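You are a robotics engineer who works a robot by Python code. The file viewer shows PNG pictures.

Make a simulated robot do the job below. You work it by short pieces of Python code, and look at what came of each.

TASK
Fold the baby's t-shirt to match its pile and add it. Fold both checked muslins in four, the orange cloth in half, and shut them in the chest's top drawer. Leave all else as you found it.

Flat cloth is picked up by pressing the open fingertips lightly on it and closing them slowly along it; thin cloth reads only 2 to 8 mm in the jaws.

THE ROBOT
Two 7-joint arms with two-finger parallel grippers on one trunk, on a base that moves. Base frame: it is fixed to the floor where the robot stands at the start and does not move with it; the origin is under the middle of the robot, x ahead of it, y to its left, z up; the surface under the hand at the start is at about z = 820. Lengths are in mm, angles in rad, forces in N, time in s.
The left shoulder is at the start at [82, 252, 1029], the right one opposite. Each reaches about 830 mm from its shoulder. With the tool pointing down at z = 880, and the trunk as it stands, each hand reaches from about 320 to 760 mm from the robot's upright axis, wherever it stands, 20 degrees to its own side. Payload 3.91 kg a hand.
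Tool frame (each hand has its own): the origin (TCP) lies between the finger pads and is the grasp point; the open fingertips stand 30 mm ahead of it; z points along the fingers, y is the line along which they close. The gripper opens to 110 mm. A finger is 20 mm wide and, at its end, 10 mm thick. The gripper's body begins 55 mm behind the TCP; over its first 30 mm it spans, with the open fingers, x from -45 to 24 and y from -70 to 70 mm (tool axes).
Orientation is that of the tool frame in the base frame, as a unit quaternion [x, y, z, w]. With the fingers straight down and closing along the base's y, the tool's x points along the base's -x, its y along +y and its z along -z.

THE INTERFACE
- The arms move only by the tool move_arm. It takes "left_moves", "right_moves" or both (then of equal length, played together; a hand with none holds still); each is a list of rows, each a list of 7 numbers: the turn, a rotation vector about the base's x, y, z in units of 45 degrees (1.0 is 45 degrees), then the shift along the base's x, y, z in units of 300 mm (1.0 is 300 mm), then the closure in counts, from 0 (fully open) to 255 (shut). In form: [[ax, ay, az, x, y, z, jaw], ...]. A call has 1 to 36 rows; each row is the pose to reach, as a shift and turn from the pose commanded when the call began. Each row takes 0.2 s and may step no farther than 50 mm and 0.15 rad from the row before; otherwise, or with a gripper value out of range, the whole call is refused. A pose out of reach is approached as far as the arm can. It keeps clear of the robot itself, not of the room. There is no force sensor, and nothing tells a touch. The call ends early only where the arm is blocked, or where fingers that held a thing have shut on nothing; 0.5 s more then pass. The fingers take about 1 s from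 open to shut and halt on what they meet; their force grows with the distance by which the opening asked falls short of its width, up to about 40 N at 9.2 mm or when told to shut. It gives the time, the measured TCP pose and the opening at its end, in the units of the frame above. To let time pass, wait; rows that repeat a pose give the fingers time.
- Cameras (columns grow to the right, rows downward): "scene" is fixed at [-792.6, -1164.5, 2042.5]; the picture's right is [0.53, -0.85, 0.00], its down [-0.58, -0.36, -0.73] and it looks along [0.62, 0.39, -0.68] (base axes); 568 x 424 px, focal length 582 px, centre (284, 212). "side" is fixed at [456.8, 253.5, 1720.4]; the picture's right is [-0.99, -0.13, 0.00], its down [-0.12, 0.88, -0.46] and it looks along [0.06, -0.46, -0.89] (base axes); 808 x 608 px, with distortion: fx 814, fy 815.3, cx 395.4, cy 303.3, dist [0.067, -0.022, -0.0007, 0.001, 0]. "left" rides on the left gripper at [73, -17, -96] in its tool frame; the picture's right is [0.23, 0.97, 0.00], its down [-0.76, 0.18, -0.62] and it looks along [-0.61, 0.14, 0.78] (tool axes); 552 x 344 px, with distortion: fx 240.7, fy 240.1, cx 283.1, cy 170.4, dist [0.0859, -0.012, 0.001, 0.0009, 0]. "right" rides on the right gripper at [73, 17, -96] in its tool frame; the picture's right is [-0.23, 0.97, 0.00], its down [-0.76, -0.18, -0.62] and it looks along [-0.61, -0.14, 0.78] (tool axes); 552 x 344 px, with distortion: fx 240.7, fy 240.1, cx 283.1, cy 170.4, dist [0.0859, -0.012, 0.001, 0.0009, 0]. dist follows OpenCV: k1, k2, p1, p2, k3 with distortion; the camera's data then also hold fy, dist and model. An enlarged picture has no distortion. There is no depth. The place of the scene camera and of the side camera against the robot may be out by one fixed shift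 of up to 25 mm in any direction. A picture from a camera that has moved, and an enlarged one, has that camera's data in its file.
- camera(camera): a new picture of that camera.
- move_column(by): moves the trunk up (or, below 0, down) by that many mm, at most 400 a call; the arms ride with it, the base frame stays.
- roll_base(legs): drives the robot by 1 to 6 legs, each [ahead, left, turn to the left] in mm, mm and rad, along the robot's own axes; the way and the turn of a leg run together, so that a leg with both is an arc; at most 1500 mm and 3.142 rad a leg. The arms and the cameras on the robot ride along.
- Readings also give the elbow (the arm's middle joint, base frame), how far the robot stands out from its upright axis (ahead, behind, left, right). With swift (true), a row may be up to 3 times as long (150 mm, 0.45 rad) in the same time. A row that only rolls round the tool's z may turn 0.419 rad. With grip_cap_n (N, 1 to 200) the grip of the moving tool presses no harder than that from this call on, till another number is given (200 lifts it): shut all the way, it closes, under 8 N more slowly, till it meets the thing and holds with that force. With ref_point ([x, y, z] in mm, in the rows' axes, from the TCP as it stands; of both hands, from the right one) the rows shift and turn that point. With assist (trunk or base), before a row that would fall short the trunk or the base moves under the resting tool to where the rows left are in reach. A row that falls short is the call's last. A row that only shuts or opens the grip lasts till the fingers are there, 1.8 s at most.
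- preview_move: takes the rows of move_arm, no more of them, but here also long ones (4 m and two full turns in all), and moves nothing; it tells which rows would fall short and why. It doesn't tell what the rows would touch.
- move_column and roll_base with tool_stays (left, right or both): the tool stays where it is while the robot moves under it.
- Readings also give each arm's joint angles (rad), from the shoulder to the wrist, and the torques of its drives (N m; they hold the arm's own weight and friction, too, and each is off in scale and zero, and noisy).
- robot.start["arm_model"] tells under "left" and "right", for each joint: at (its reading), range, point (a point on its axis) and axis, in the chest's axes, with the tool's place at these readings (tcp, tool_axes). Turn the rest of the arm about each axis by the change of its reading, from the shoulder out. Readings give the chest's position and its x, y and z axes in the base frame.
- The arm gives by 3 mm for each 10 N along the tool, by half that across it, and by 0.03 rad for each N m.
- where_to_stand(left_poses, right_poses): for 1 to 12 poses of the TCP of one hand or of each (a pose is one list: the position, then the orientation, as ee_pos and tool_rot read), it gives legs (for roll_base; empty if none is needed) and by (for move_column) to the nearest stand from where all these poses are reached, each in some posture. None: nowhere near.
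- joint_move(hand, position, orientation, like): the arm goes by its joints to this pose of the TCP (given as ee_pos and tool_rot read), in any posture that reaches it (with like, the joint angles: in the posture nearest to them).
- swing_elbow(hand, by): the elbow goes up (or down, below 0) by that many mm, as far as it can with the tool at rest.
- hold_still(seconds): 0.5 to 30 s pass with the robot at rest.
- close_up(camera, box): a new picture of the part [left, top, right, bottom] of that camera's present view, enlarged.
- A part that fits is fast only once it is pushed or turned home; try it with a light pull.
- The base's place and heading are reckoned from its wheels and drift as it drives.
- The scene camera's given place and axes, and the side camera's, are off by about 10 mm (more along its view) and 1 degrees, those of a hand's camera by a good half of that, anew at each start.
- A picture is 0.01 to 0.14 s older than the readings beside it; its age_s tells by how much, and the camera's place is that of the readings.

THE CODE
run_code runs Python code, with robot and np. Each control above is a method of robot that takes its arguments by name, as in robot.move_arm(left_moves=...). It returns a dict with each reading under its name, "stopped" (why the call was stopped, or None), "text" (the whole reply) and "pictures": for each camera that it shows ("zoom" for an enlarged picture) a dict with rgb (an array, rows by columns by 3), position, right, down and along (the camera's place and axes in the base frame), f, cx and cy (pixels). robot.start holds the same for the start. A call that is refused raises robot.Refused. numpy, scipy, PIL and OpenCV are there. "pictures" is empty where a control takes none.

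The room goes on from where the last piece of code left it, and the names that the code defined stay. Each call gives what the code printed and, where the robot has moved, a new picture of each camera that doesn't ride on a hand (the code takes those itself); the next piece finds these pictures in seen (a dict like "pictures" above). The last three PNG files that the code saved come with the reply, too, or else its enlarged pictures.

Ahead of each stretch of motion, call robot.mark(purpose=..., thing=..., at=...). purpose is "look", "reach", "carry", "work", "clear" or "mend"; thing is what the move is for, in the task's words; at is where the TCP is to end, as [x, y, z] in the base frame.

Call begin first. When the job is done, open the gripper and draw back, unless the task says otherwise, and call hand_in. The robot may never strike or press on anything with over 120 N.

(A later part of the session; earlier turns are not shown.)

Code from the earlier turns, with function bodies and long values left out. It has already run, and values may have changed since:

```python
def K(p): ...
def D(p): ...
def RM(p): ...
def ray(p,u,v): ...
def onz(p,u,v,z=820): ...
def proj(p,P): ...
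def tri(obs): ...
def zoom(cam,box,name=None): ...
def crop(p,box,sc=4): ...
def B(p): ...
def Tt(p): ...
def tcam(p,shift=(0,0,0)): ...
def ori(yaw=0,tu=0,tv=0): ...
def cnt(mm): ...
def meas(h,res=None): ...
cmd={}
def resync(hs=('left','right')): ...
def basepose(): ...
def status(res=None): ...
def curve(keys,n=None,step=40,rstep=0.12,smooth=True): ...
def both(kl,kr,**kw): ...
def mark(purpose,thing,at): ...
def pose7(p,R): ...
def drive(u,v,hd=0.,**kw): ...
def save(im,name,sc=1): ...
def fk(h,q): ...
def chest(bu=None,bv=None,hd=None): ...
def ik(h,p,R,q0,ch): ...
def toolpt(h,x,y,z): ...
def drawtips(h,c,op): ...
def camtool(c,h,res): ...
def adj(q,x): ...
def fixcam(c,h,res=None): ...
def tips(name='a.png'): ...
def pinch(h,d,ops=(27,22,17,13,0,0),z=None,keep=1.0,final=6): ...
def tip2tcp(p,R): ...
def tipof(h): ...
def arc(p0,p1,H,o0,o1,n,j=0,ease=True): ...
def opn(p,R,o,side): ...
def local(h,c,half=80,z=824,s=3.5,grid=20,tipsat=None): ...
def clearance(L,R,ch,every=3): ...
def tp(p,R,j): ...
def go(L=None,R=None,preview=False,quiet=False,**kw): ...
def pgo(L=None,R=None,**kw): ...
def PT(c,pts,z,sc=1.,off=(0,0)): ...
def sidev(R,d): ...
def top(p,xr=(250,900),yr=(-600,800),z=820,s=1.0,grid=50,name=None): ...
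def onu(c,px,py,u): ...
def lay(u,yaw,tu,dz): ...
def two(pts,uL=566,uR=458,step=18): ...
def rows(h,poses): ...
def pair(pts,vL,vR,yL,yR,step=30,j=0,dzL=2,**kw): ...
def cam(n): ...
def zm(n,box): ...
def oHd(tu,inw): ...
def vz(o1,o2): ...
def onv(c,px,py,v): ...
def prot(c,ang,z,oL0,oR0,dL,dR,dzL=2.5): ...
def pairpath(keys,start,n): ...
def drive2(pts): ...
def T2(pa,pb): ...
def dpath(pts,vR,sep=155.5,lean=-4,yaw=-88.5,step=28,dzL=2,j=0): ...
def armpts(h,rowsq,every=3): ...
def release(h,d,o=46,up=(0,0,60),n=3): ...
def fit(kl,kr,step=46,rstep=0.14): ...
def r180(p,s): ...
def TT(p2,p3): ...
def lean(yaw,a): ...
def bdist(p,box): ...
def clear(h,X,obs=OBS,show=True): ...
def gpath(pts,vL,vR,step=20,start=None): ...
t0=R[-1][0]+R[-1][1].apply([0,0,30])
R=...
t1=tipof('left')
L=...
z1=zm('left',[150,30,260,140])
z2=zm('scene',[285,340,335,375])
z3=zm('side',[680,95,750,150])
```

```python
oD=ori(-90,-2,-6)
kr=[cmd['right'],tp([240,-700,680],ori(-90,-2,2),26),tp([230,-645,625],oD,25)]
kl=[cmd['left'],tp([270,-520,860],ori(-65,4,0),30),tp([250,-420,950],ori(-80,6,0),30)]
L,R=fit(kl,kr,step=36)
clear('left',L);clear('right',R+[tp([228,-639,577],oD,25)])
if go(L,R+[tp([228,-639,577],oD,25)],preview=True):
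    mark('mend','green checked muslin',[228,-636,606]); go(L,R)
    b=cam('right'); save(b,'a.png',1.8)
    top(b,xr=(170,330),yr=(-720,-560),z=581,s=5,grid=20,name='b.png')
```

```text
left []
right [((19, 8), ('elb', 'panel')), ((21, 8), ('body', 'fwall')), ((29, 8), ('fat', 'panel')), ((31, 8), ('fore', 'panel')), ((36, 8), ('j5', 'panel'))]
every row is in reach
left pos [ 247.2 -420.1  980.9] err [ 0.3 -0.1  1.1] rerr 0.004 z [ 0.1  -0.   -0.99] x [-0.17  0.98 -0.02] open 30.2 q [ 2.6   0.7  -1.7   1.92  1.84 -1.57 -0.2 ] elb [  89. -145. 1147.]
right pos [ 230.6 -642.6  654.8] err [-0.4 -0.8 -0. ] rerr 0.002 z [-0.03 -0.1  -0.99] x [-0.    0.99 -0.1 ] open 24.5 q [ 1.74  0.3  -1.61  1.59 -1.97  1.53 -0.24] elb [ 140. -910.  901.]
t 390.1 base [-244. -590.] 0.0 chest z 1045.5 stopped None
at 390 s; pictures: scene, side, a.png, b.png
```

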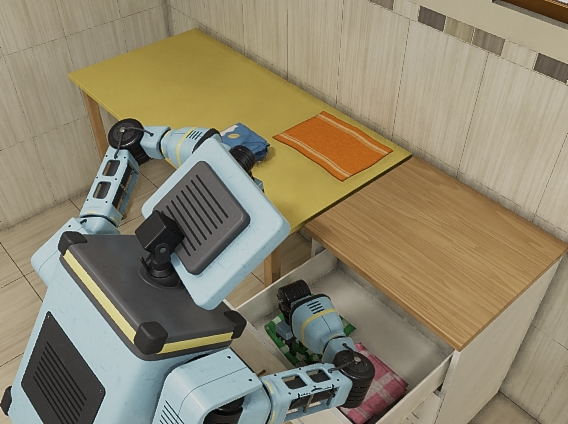

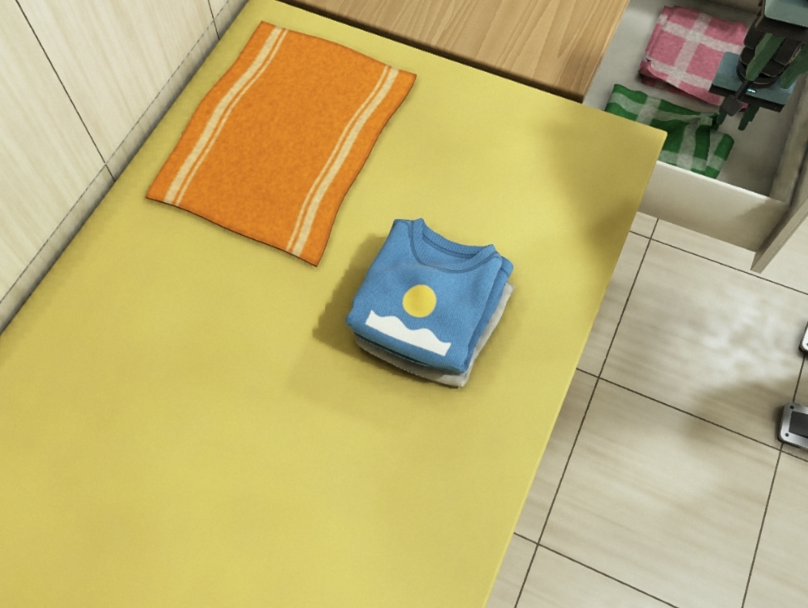

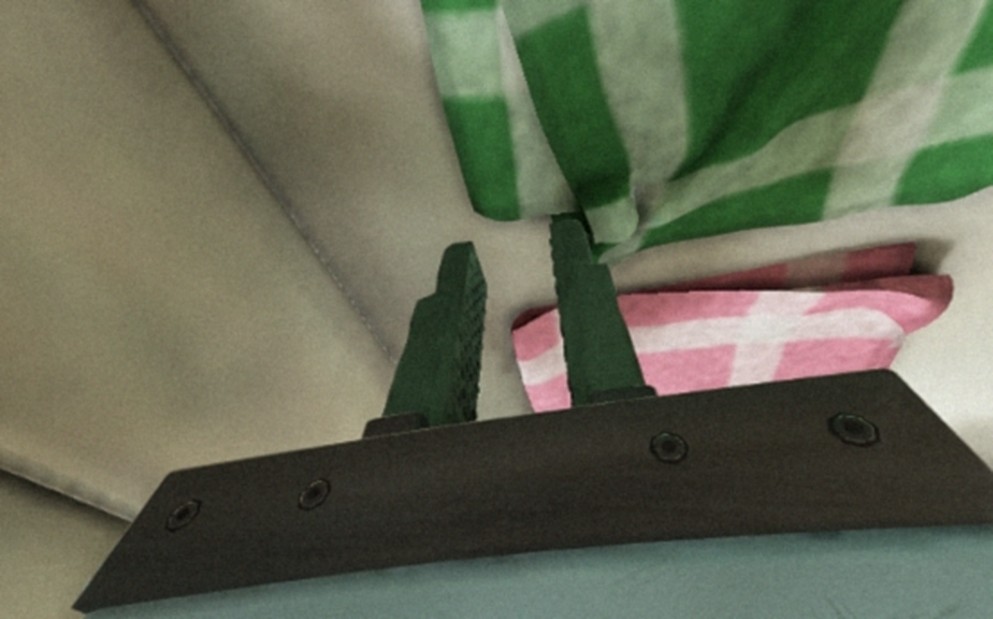

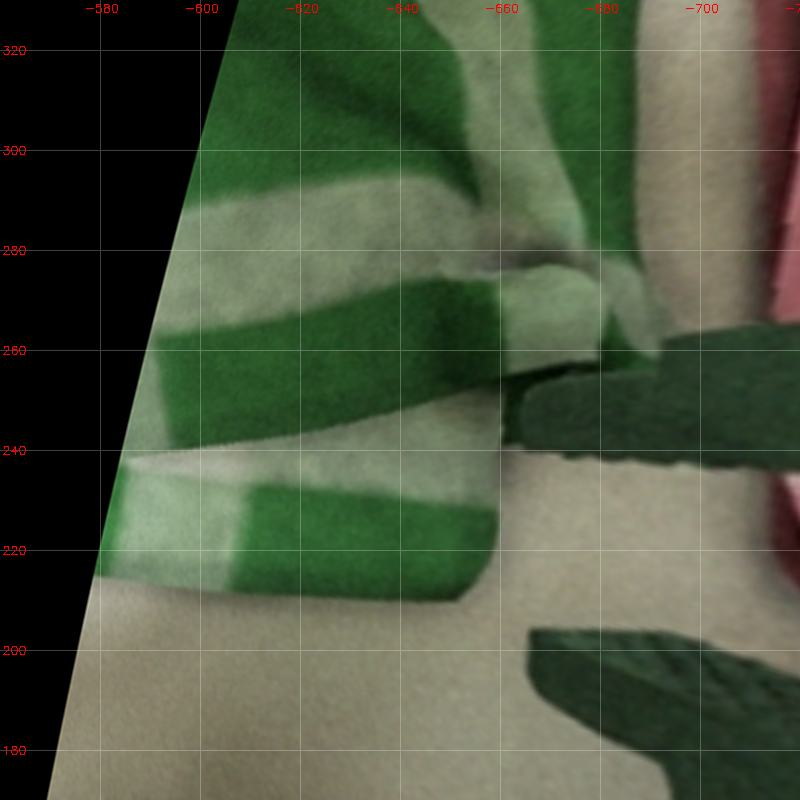

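```python
oD=ori(-89,-1.5,-6)
R=curve([cmd['right'],tp([222,-639,598],oD,25),tp([221.5,-639,576],oD,25)],step=17)
clear('right',R)
mark('mend','green checked muslin',R[-1][0]); 
if pgo(None,R):
    z=zm('right',[170,40,420,230])
    e=(meas('right')[0]-cmd['right'][0])[2]; print(e)
    if e>1.2:
        R=pinch('right',[-1,0],ops=(19,13,0,0),keep=0.5); go(None,R)
    save(np.concatenate([z['rgb'],zm('right',[170,40,420,230])['rgb']],1),'a.png',1.4)
```

```text
right [((13, 2), ('body', 'fwall')), ((15, 2), ('elb', 'panel')), ((22, 2), ('fat', 'panel')), ((25, 2), ('fore', 'panel')), ((31, 2), ('j5', 'panel')), ((39, 2), ('body', 'panel'))]
every row is in reach
left pos [ 246.4 -420.3  981.1] err [-0.5 -0.3  1.3] rerr 0.004 z [ 0.1  -0.   -0.99] x [-0.17  0.98 -0.02] open 30.2 q [ 2.6   0.7  -1.7   1.92  1.84 -1.57 -0.2 ] elb [  89. -145. 1147.]
right pos [ 222.8 -636.2  609.2] err [ 0.5 -0.3  3.4] rerr 0.011 z [-0.02 -0.1  -0.99] x [-0.01  0.99 -0.1 ] open 24.5 q [ 1.68  0.26 -1.66  1.52 -2.05  1.46 -0.25] elb [ 131. -899.  879.]
t 391.0 base [-244. -590.] 0.0 chest z 1045.8 stopped None
3.374604610295137
left pos [ 246.8 -420.2  980.7] err [-0.1 -0.2  0.9] rerr 0.004 z [ 0.1  -0.   -0.99] x [-0.17  0.98 -0.02] open 30.2 q [ 2.6   0.7  -1.7   1.92  1.84 -1.57 -0.2 ] elb [  89. -145. 1147.]
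right pos [ 219.  -636.   608.9] err [ 1.4 -0.1  3.1] rerr 0.008 z [-0.02 -0.1  -0.99] x [-0.02  0.99 -0.1 ] open 0.0 q [ 1.67  0.26 -1.66  1.53 -2.05  1.45 -0.25] elb [ 130. -900.  878.]
t 392.0 base [-244. -590.] 0.0 chest z 1045.7 stopped None
at 392 s; pictures: scene, side, a.png
```

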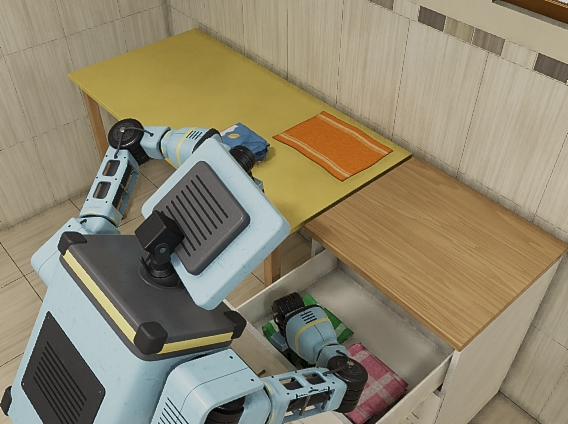

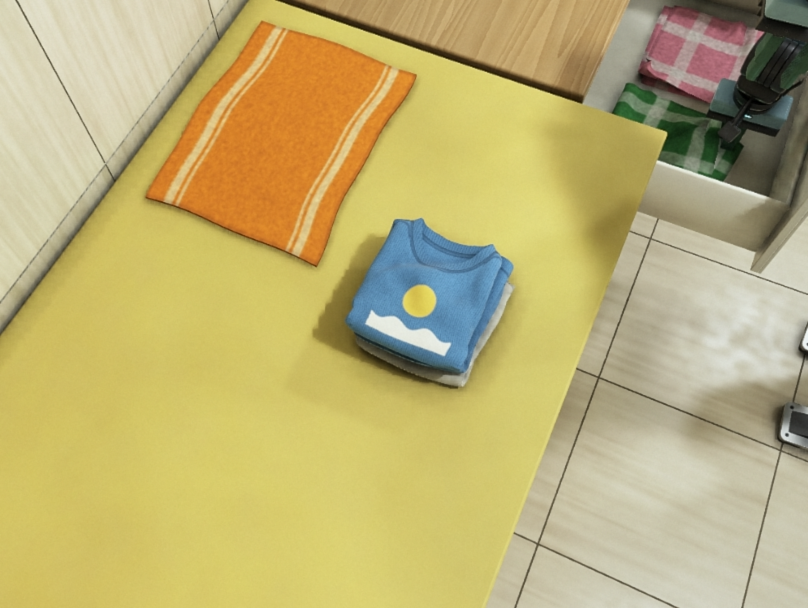

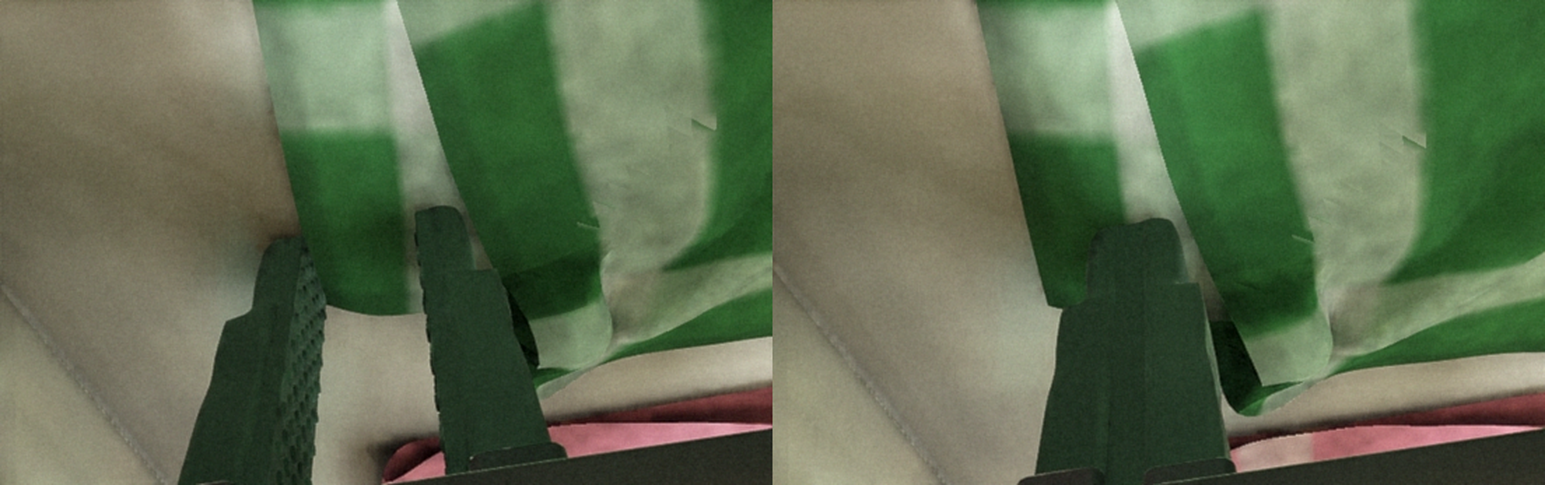

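```python
t0=tipof('right'); oD2=ori(-89,4.5,-7)
R=[tp(t0+[9,0,0],oD,13),tp(t0+[18,0,0],oD,20),tp(t0+[27,0,0],oD,25),tp(t0+[27,0,7],ori(-89,2,-6),25),tp(t0+[32,0,7],oD2,25),tp(t0+[32,0,0.5],oD2,25)]
clear('right',R)
if pgo(None,R):
    z=zm('right',[170,40,420,230]); save(z,'a.png',2)
```

```text
right [((16, 0), ('elb', 'panel')), ((18, 0), ('body', 'fwall')), ((25, 0), ('fat', 'panel')), ((28, 0), ('fore', 'panel')), ((33, 0), ('j5', 'panel')), ((44, 0), ('body', 'panel'))]
every row is in reach
left pos [ 246.9 -420.4  980.6] err [ 0.1 -0.4  0.8] rerr 0.004 z [ 0.1  -0.   -0.99] x [-0.17  0.98 -0.02] open 30.2 q [ 2.6   0.7  -1.7   1.92  1.84 -1.57 -0.2 ] elb [  89. -145. 1147.]
right pos [ 246.9 -635.6  609. ] err [ 0.5 -0.3  2.8] rerr 0.004 z [ 0.08 -0.12 -0.99] x [-0.01  0.99 -0.12] open 24.5 q [ 1.7   0.24 -1.68  1.48 -2.12  1.43 -0.24] elb [ 135. -892.  883.]
t 393.6 base [-244. -590.] 0.0 chest z 1045.7 stopped None
at 394 s; pictures: scene, side, a.png
```

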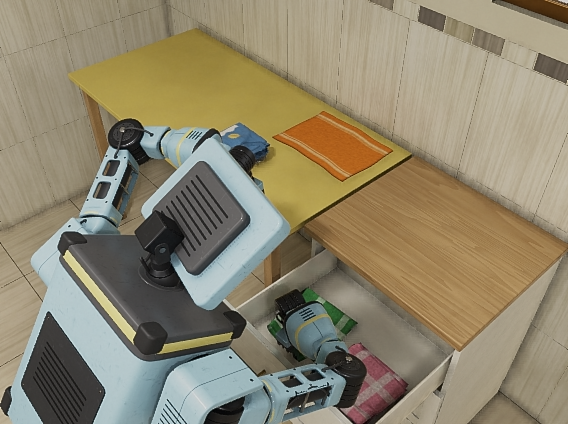

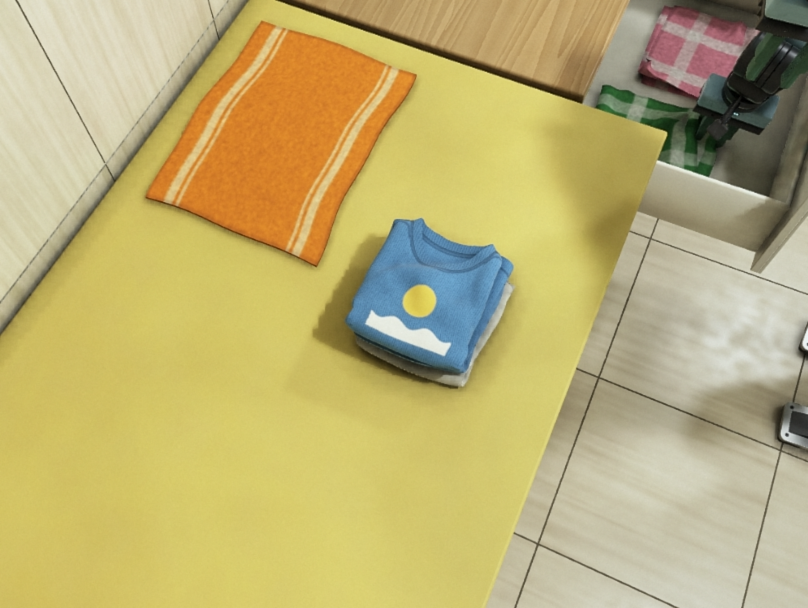

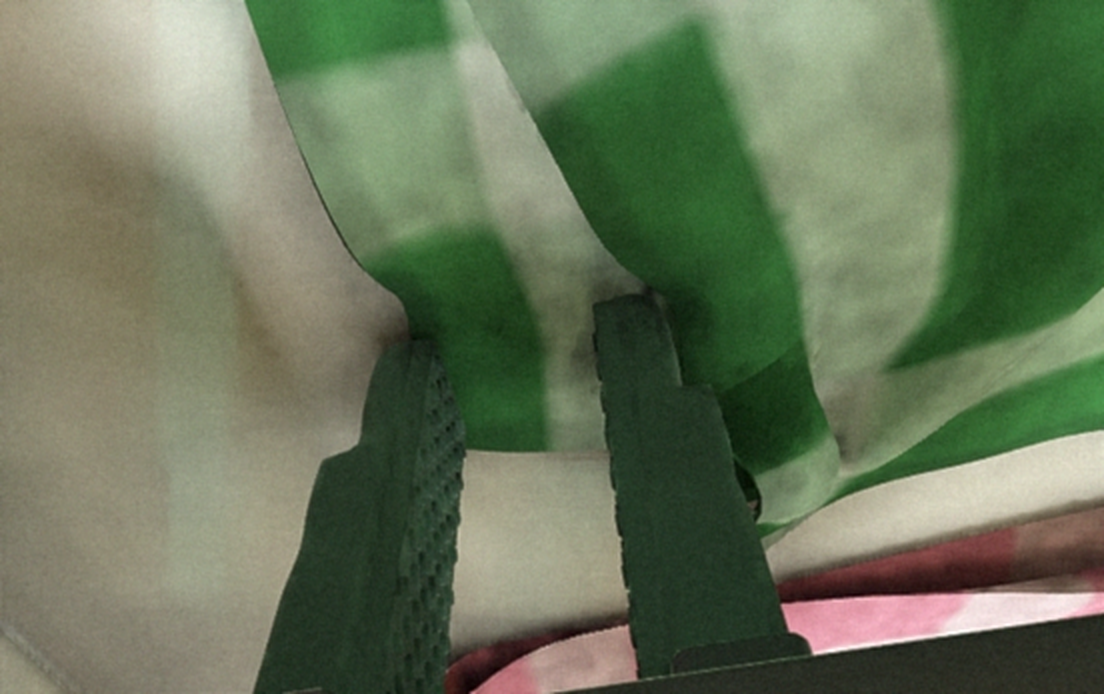

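```python
R=pinch('right',[-1,0],ops=(19,13,0,0),keep=0.0); go(None,R)
save(zm('right',[170,40,420,230]),'a.png',2)
```

```text
left pos [ 246.9 -420.2  980.4] err [ 0.  -0.2  0.6] rerr 0.004 z [ 0.1  -0.   -0.99] x [-0.17  0.98 -0.02] open 30.2 q [ 2.6   0.7  -1.7   1.92  1.84 -1.57 -0.2 ] elb [  89. -145. 1146.]
right pos [ 246.6 -635.4  608.6] err [ 0.2 -0.1  2.4] rerr 0.004 z [ 0.08 -0.12 -0.99] x [-0.01  0.99 -0.12] open 7.2 q [ 1.69  0.24 -1.68  1.49 -2.13  1.43 -0.24] elb [ 135. -893.  882.]
t 395.2 base [-244. -590.] 0.0 chest z 1045.7 stopped None
at 395 s; pictures: scene, side, a.png
```

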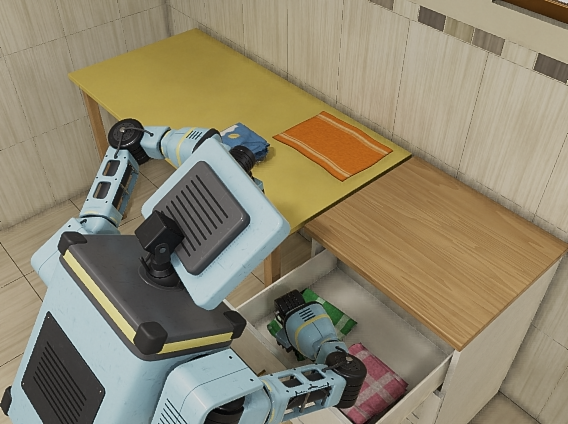

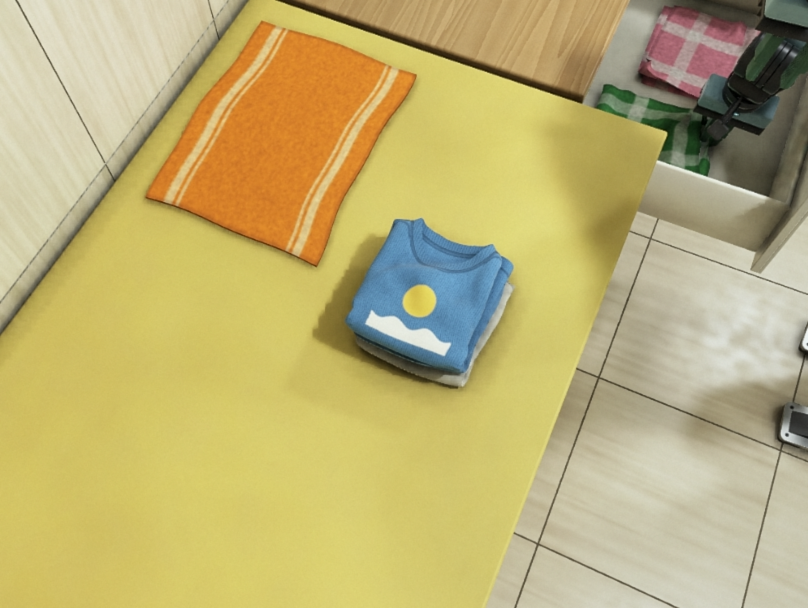

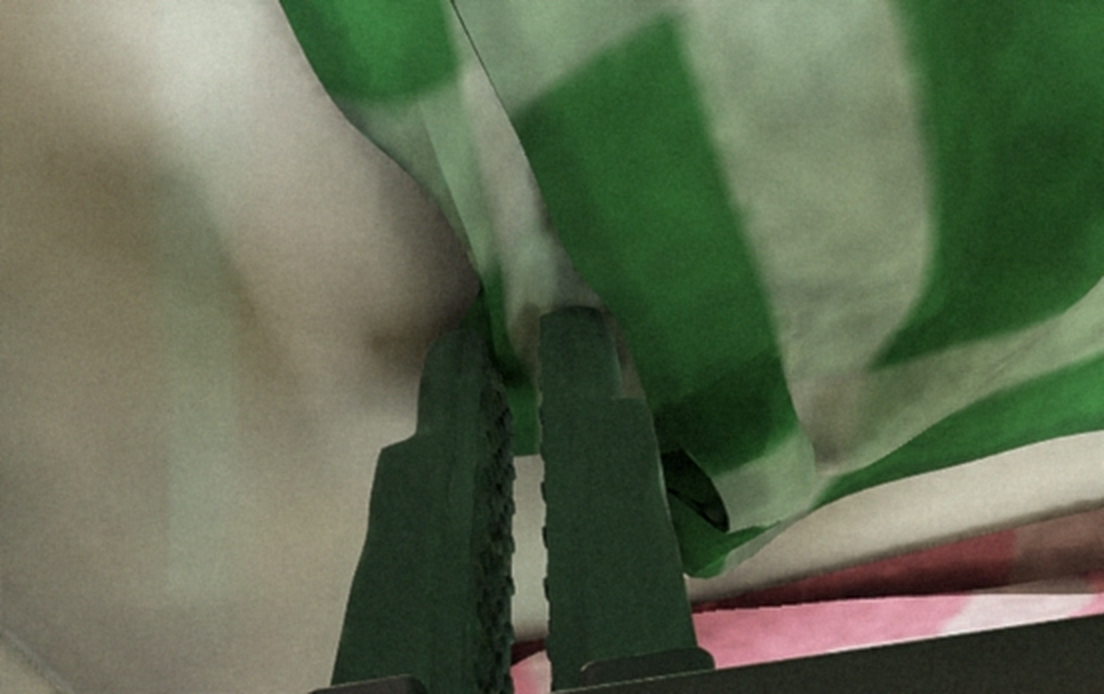

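```python
t0=tipof('right')
R=curve([cmd['right'],tp(t0+[2,0,5],oD2,0)],n=2)
R+=curve([R[-1],tp(t0+[8,4,45],oD2,0)],n=3)
go(None,R)
save(zm('right',[150,20,440,250]),'a.png',2)
```

```text
left pos [ 247.2 -420.2  980.3] err [ 0.3 -0.2  0.5] rerr 0.004 z [ 0.1  -0.   -0.99] x [-0.17  0.98 -0.02] open 30.2 q [ 2.6   0.7  -1.7   1.92  1.84 -1.57 -0.2 ] elb [  89. -145. 1146.]
right pos [ 254.4 -632.4  651.1] err [ 0.  -1.1 -0.1] rerr 0.005 z [ 0.08 -0.12 -0.99] x [-0.01  0.99 -0.12] open 2.5 q [ 1.76  0.26 -1.64  1.54 -2.07  1.5  -0.24] elb [ 143. -896.  902.]
t 396.7 base [-244. -590.] 0.0 chest z 1045.5 stopped None
at 397 s; pictures: scene, side, a.png
```

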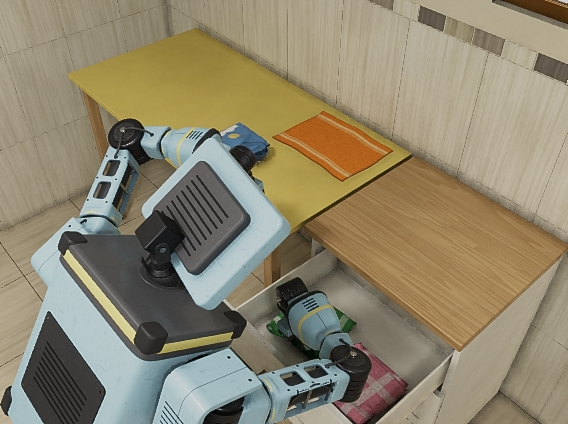

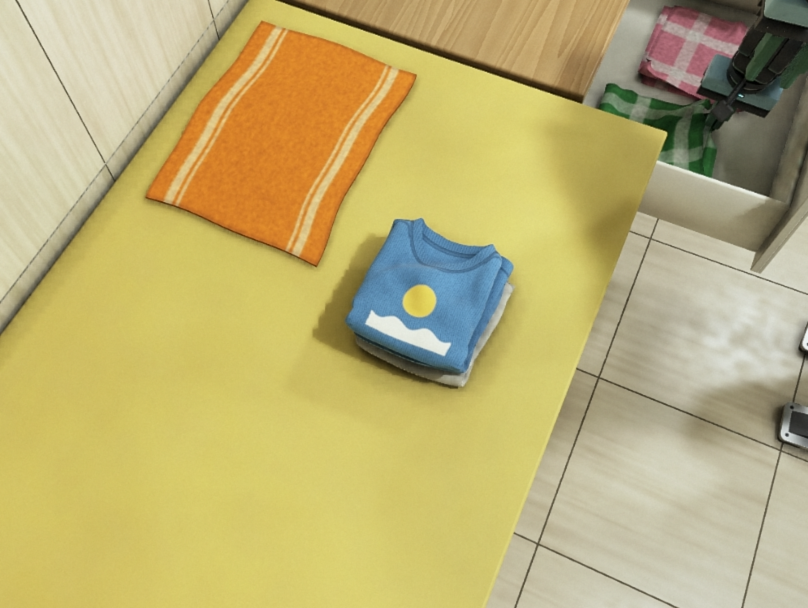

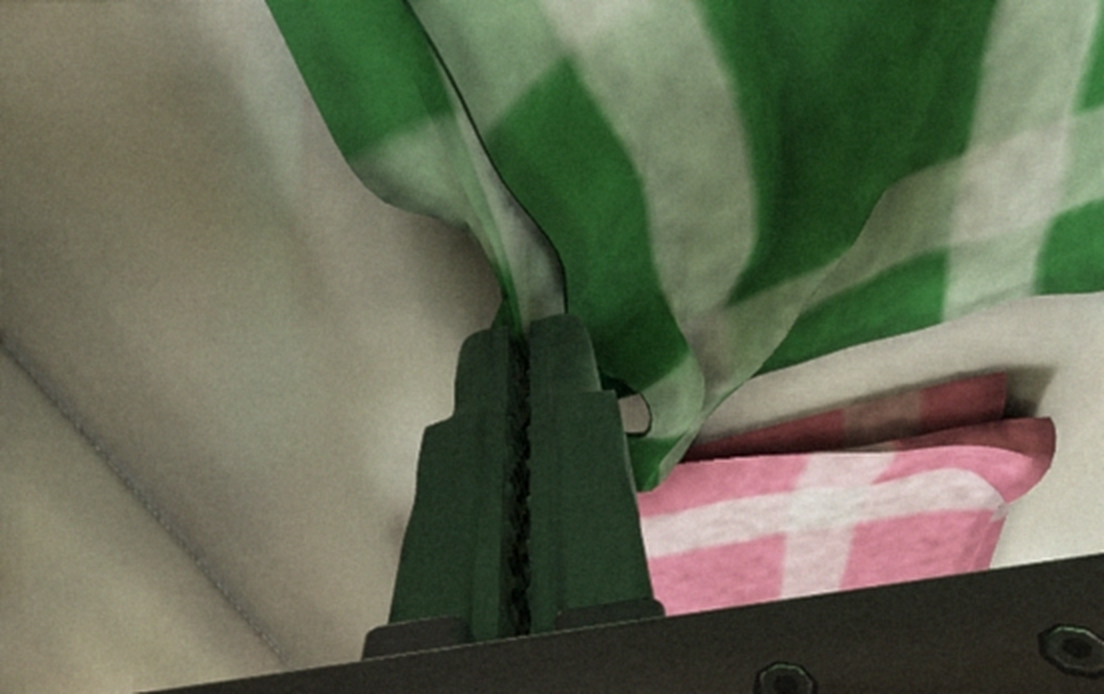

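```python
kr=[cmd['right'],tp([275,-615,760],ori(-90,6,-4),0),tp([285,-605,950],ori(-90,12,0),0),tp([300,-630,1110],ori(-90,28,0),0),tp([318,-690,1215],ori(-90,42,0),0)]
kl=[cmd['left'],tp([250,-385,990],ori(-85,10,0),30),tp([255,-350,1030],ori(-90,14,0),30)]
L,R=fit(kl,kr,step=34)
if go(L,R,preview=True):
    mark('mend','green checked muslin',R[-1][0]); go(L,R)
    a=cam('left');b=cam('right')
    save(np.concatenate([a['rgb'],b['rgb']],1),'a.png',1.4)
    sc=zm('scene',[220,150,440,400]); save(sc,'c.png',2)
    save(zm('side',[600,0,808,200]),'b.png')
```

```text
every row is in reach
left pos [ 248.6 -350.3 1059.3] err [ 0.9 -0.3  0.2] rerr 0.004 z [ 0.24 -0.   -0.97] x [-0.  1. -0.] open 30.2 q [ 2.72  0.88 -1.62  1.91  1.83 -1.68 -0.52] elb [  41. -101. 1160.]
right pos [ 297.8 -691.  1237.4] err [-0.1 -1.   0.1] rerr 0.004 z [ 0.67  0.   -0.75] x [-0.  1.  0.] open 2.2 q [ 2.76  0.41 -1.28  1.55 -1.7   1.8  -0.46] elb [  97. -947. 1222.]
t 401.3 base [-244. -590.] 0.0 chest z 1046.5 stopped None
at 405 s; pictures: scene, side, a.png, c.png, b.png
```

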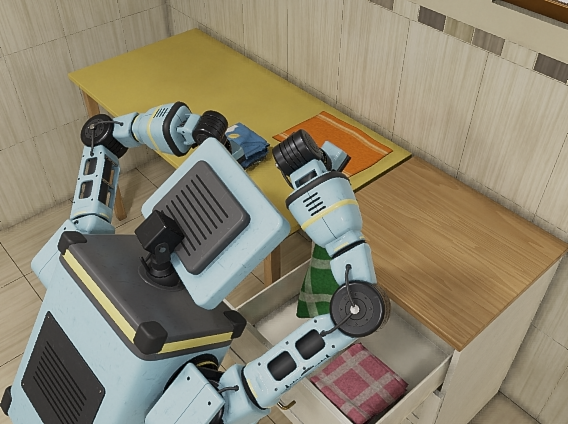

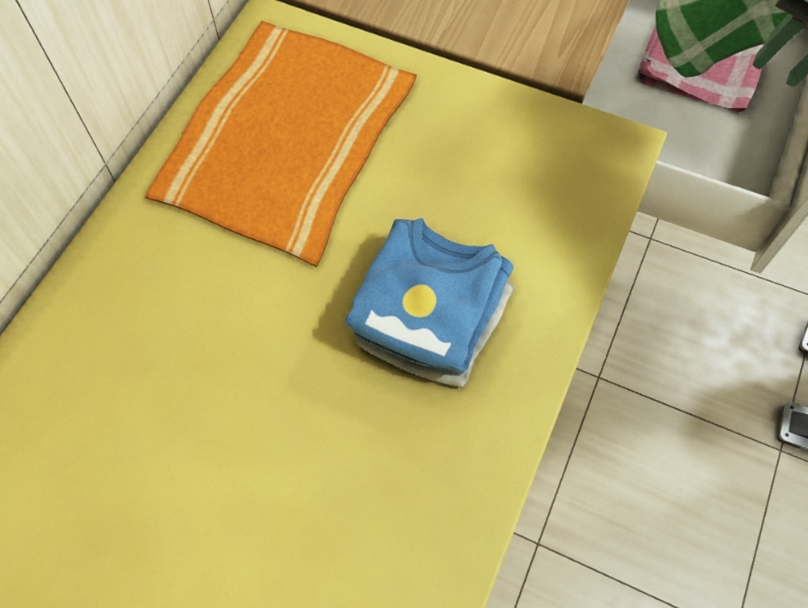

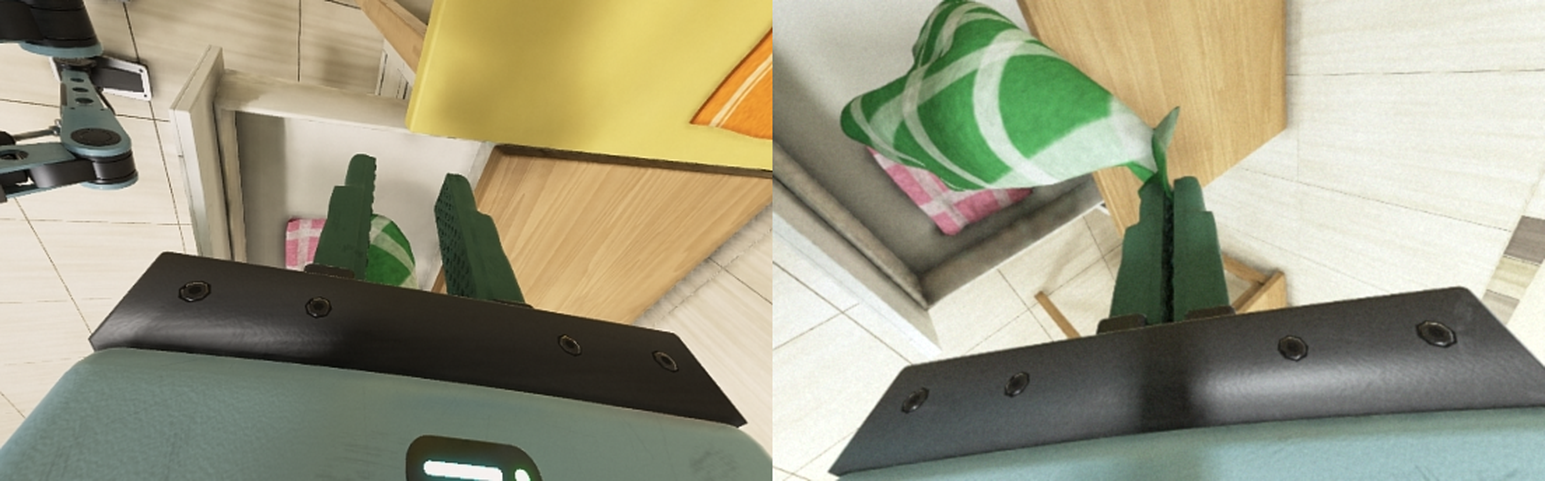

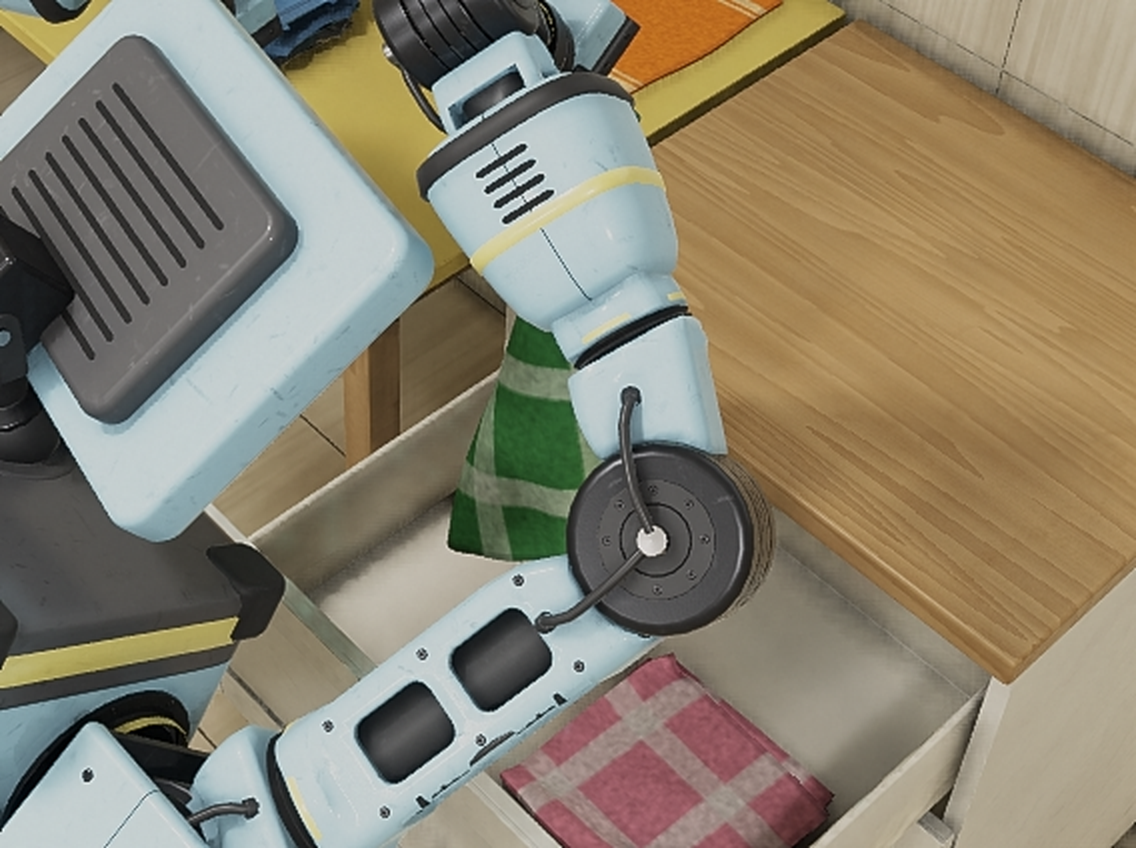

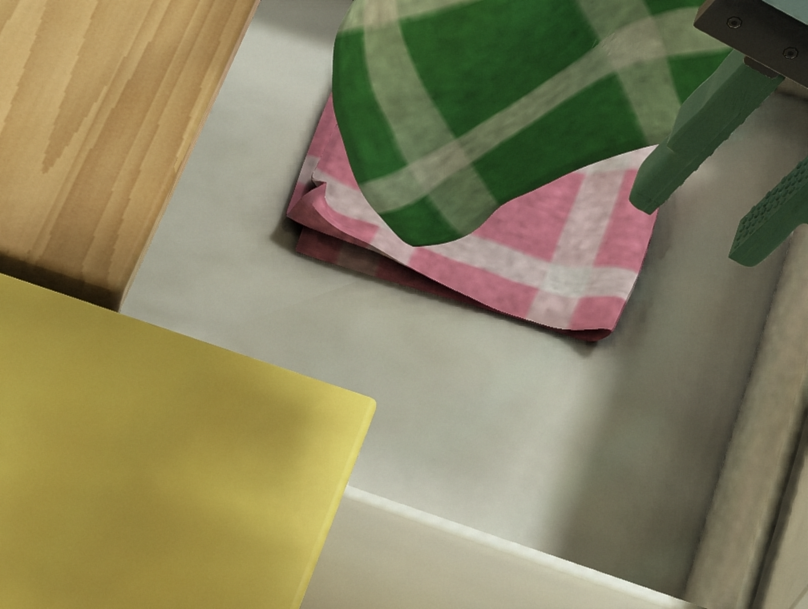

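```python
mark('mend','green checked muslin',[200,230,1237])
drive2([(-340,-560),(-340,330)])
a=cam('left');b=cam('right')
save(np.concatenate([a['rgb'],b['rgb']],1),'a.png',1.4)
sc=zm('scene',[30,0,250,220]); save(sc,'c.png',2)
sd=zm('side',[450,350,808,608]); save(sd,'b.png')
```

```text
left pos [ 156.9  559.9 1059.4] err [0. 0. 0.] rerr 0.000 z [ 0.24 -0.   -0.97] x [ 0.01  1.   -0.  ] open 30.2 q [ 2.72  0.88 -1.62  1.92  1.83 -1.68 -0.52] elb [ -48.  811. 1160.]
right pos [ 204.2  219.3 1237.4] err [0. 0. 0.] rerr 0.000 z [ 0.67 -0.   -0.75] x [0.01 1.   0.  ] open 2.2 q [ 2.76  0.4  -1.28  1.55 -1.7   1.8  -0.46] elb [   2.  -34. 1222.]
t 414.8 base [-333.  324.] -0.006 chest z 1046.6 stopped None
at 419 s; pictures: scene, side, a.png, c.png, b.png
```

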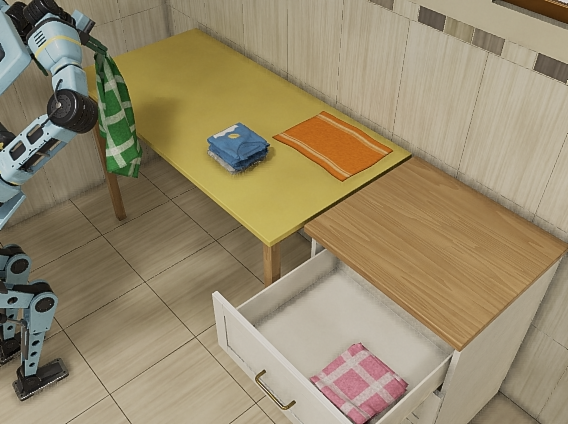

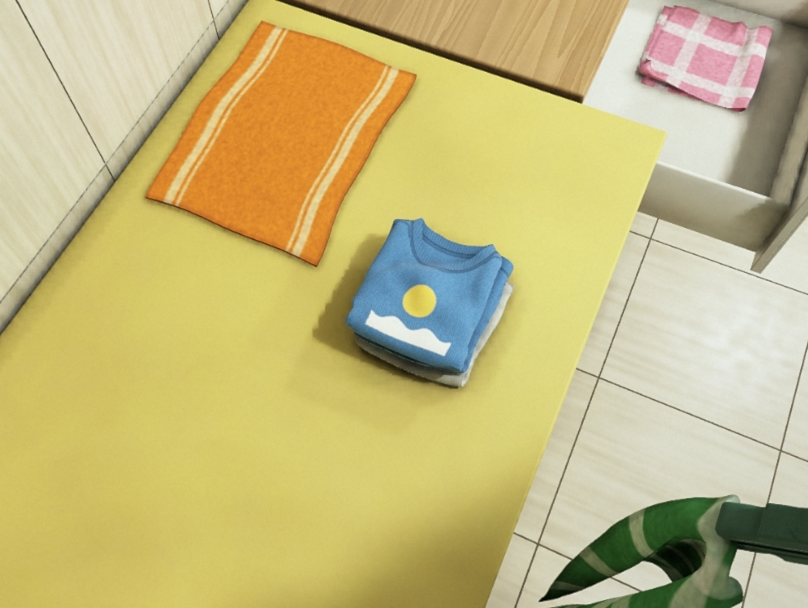

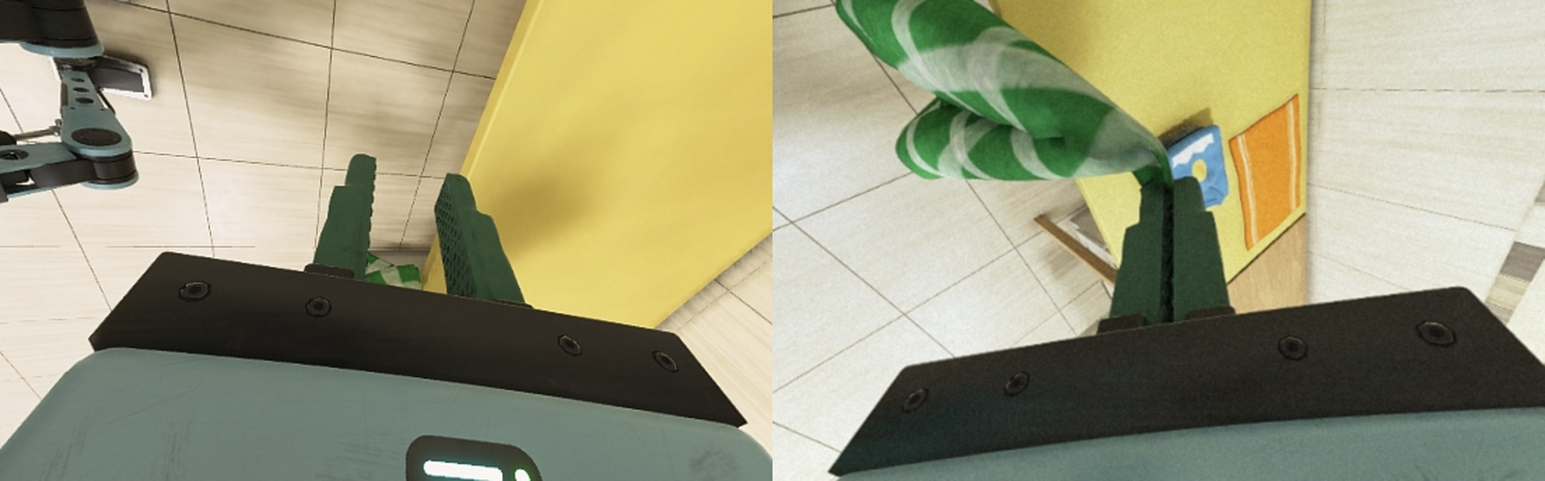

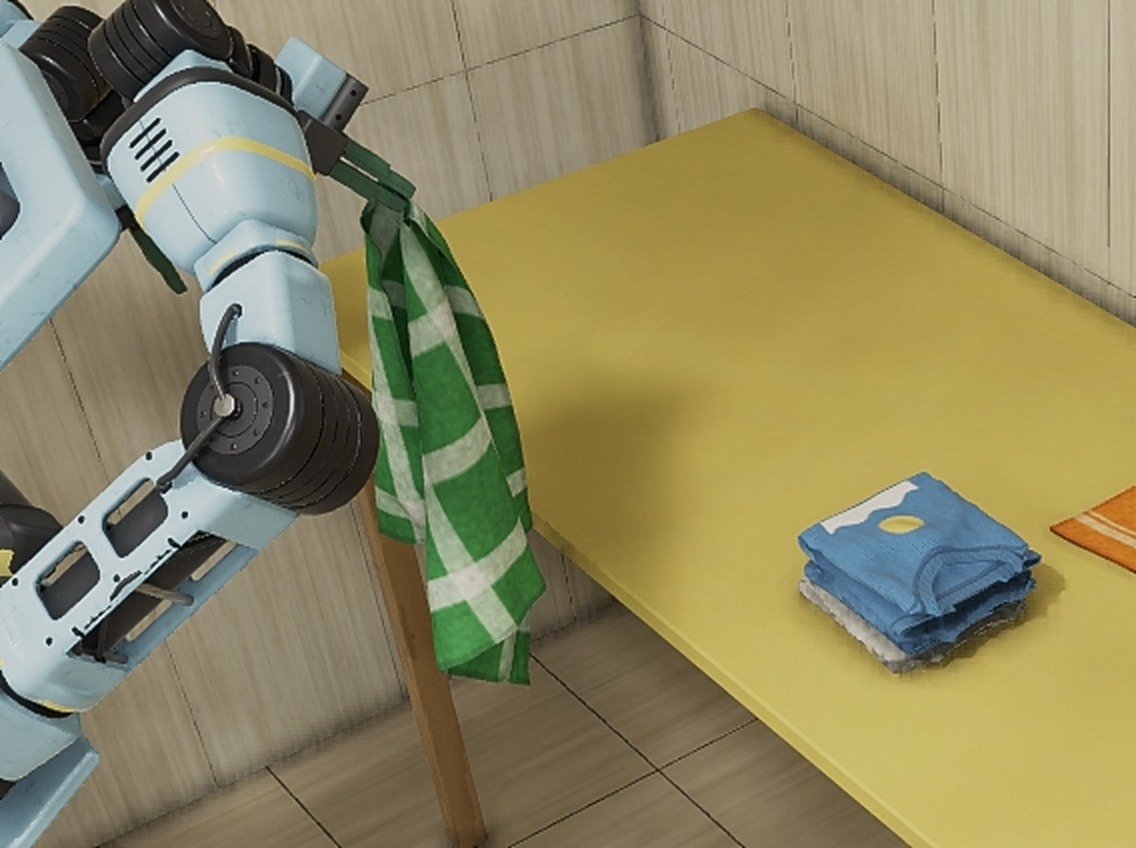

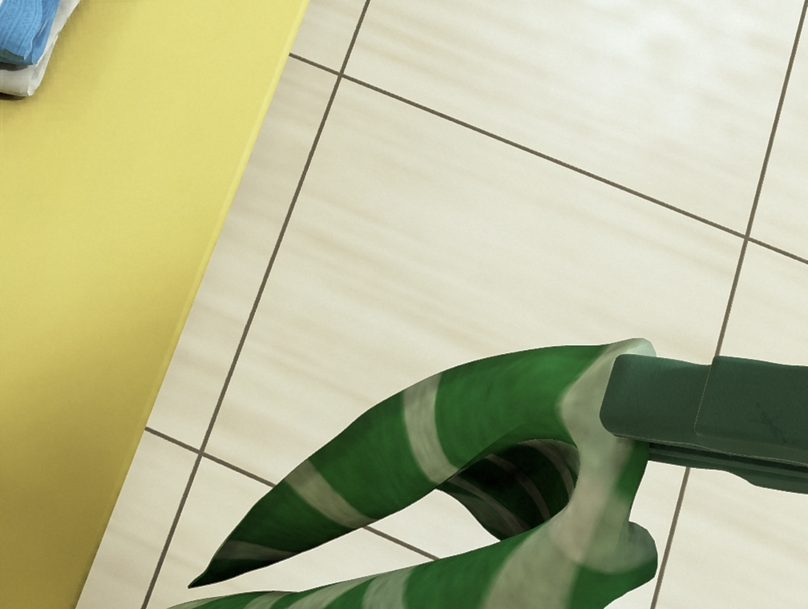

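```python
s1=zm('scene',[85,95,165,185]); save(s1,'a.png',2)
l1=zm('left',[240,160,330,220]); save(l1,'b.png',1.6)
r1=zm('right',[20,0,300,160]); save(r1,'c.png',1.8)
print(tri([(sd,190,586),(sc,545/2,590/2)]),tri([(sd,190,586),(sc,530/2,527/2)]))
```

```text
(array([280.68127819, 229.44681453, 798.54754443]), [1.9109710063267218, 1.9109710063267948]) (array([285.47969789, 241.08709618, 860.05451877]), [0.892605064262394, 0.8926050642625067])
at 423 s; pictures: a.png, b.png, c.png
```

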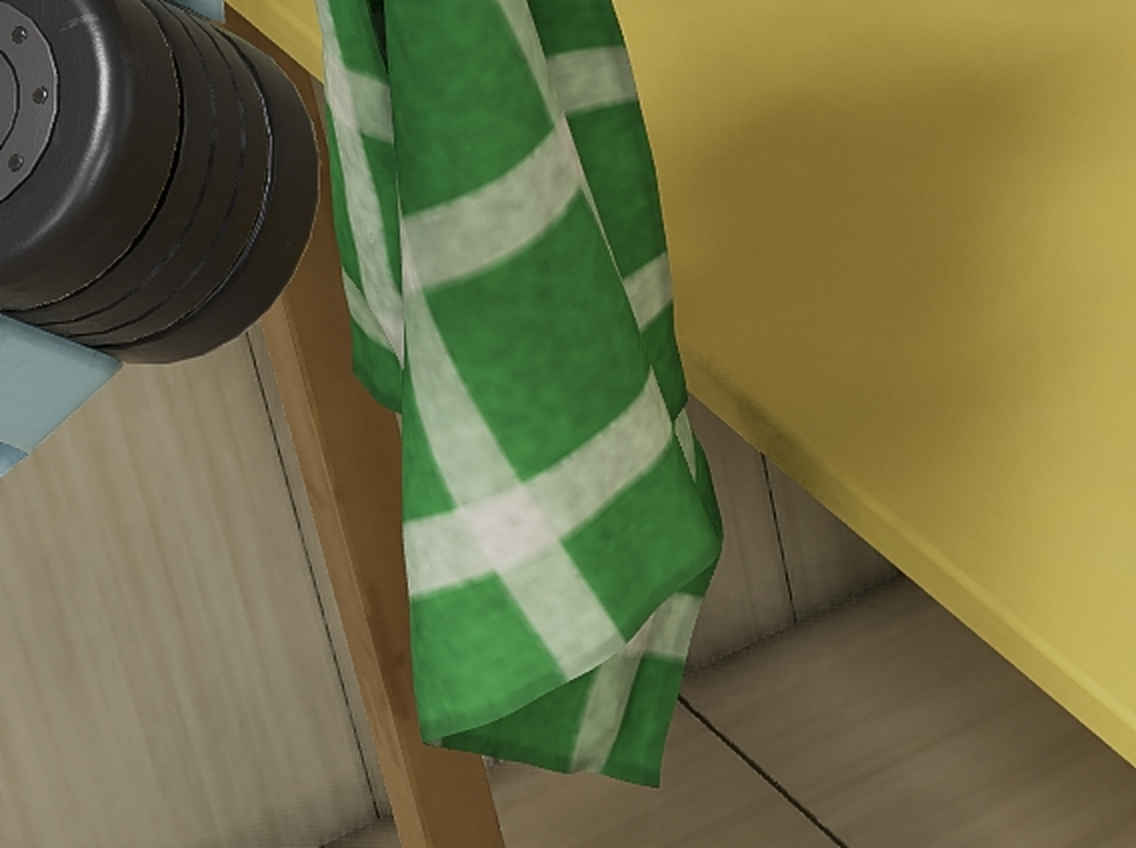

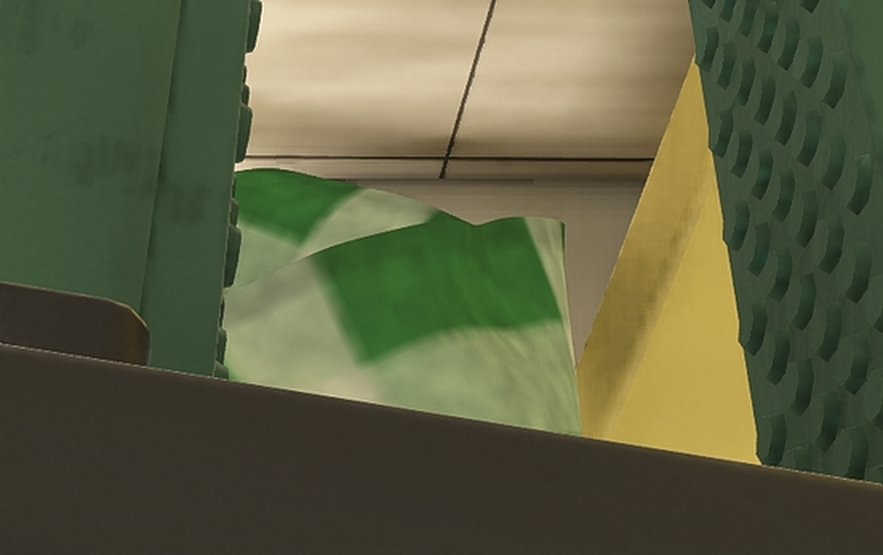

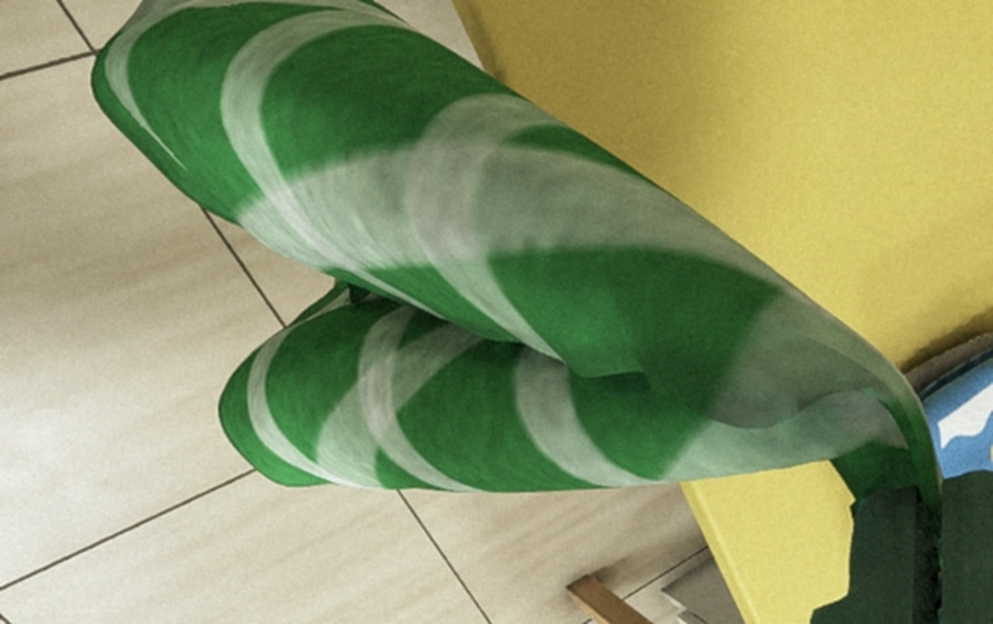

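```python
print([onv(s1,p[0]/2,p[1]/2,v).round() for p,v in(((720,545),230),((720,545),200),((688,400),270),((660,785),230))])
mark('mend','green checked muslin',[610,230,1237])
drive(70,335)
a=cam('left');b=cam('right')
save(np.concatenate([a['rgb'],b['rgb']],1),'a.png',1.4)
sc=zm('scene',[150,0,300,150]); save(sc,'c.png',2)
sd=zm('side',[100,330,420,570]); save(sd,'b.png')
```

```text
[array([282., 230., 799.]), array([268., 200., 823.]), array([300., 270., 835.]), array([238., 230., 707.])]
left pos [ 556.6  573.7 1059.2] err [0. 0. 0.] rerr 0.000 z [ 0.24 -0.   -0.97] x [ 0.  1. -0.] open 30.2 q [ 2.72  0.88 -1.62  1.92  1.83 -1.68 -0.52] elb [ 350.  824. 1160.]
right pos [ 606.   233.7 1237.2] err [0. 0. 0.] rerr 0.000 z [ 0.67  0.   -0.74] x [-0.  1. -0.] open 2.2 q [ 2.76  0.4  -1.28  1.55 -1.7   1.8  -0.46] elb [ 404.  -22. 1222.]
t 426.2 base [ 68. 334.] 0.003 chest z 1046.4 stopped None
at 430 s; pictures: scene, side, a.png, c.png, b.png
```

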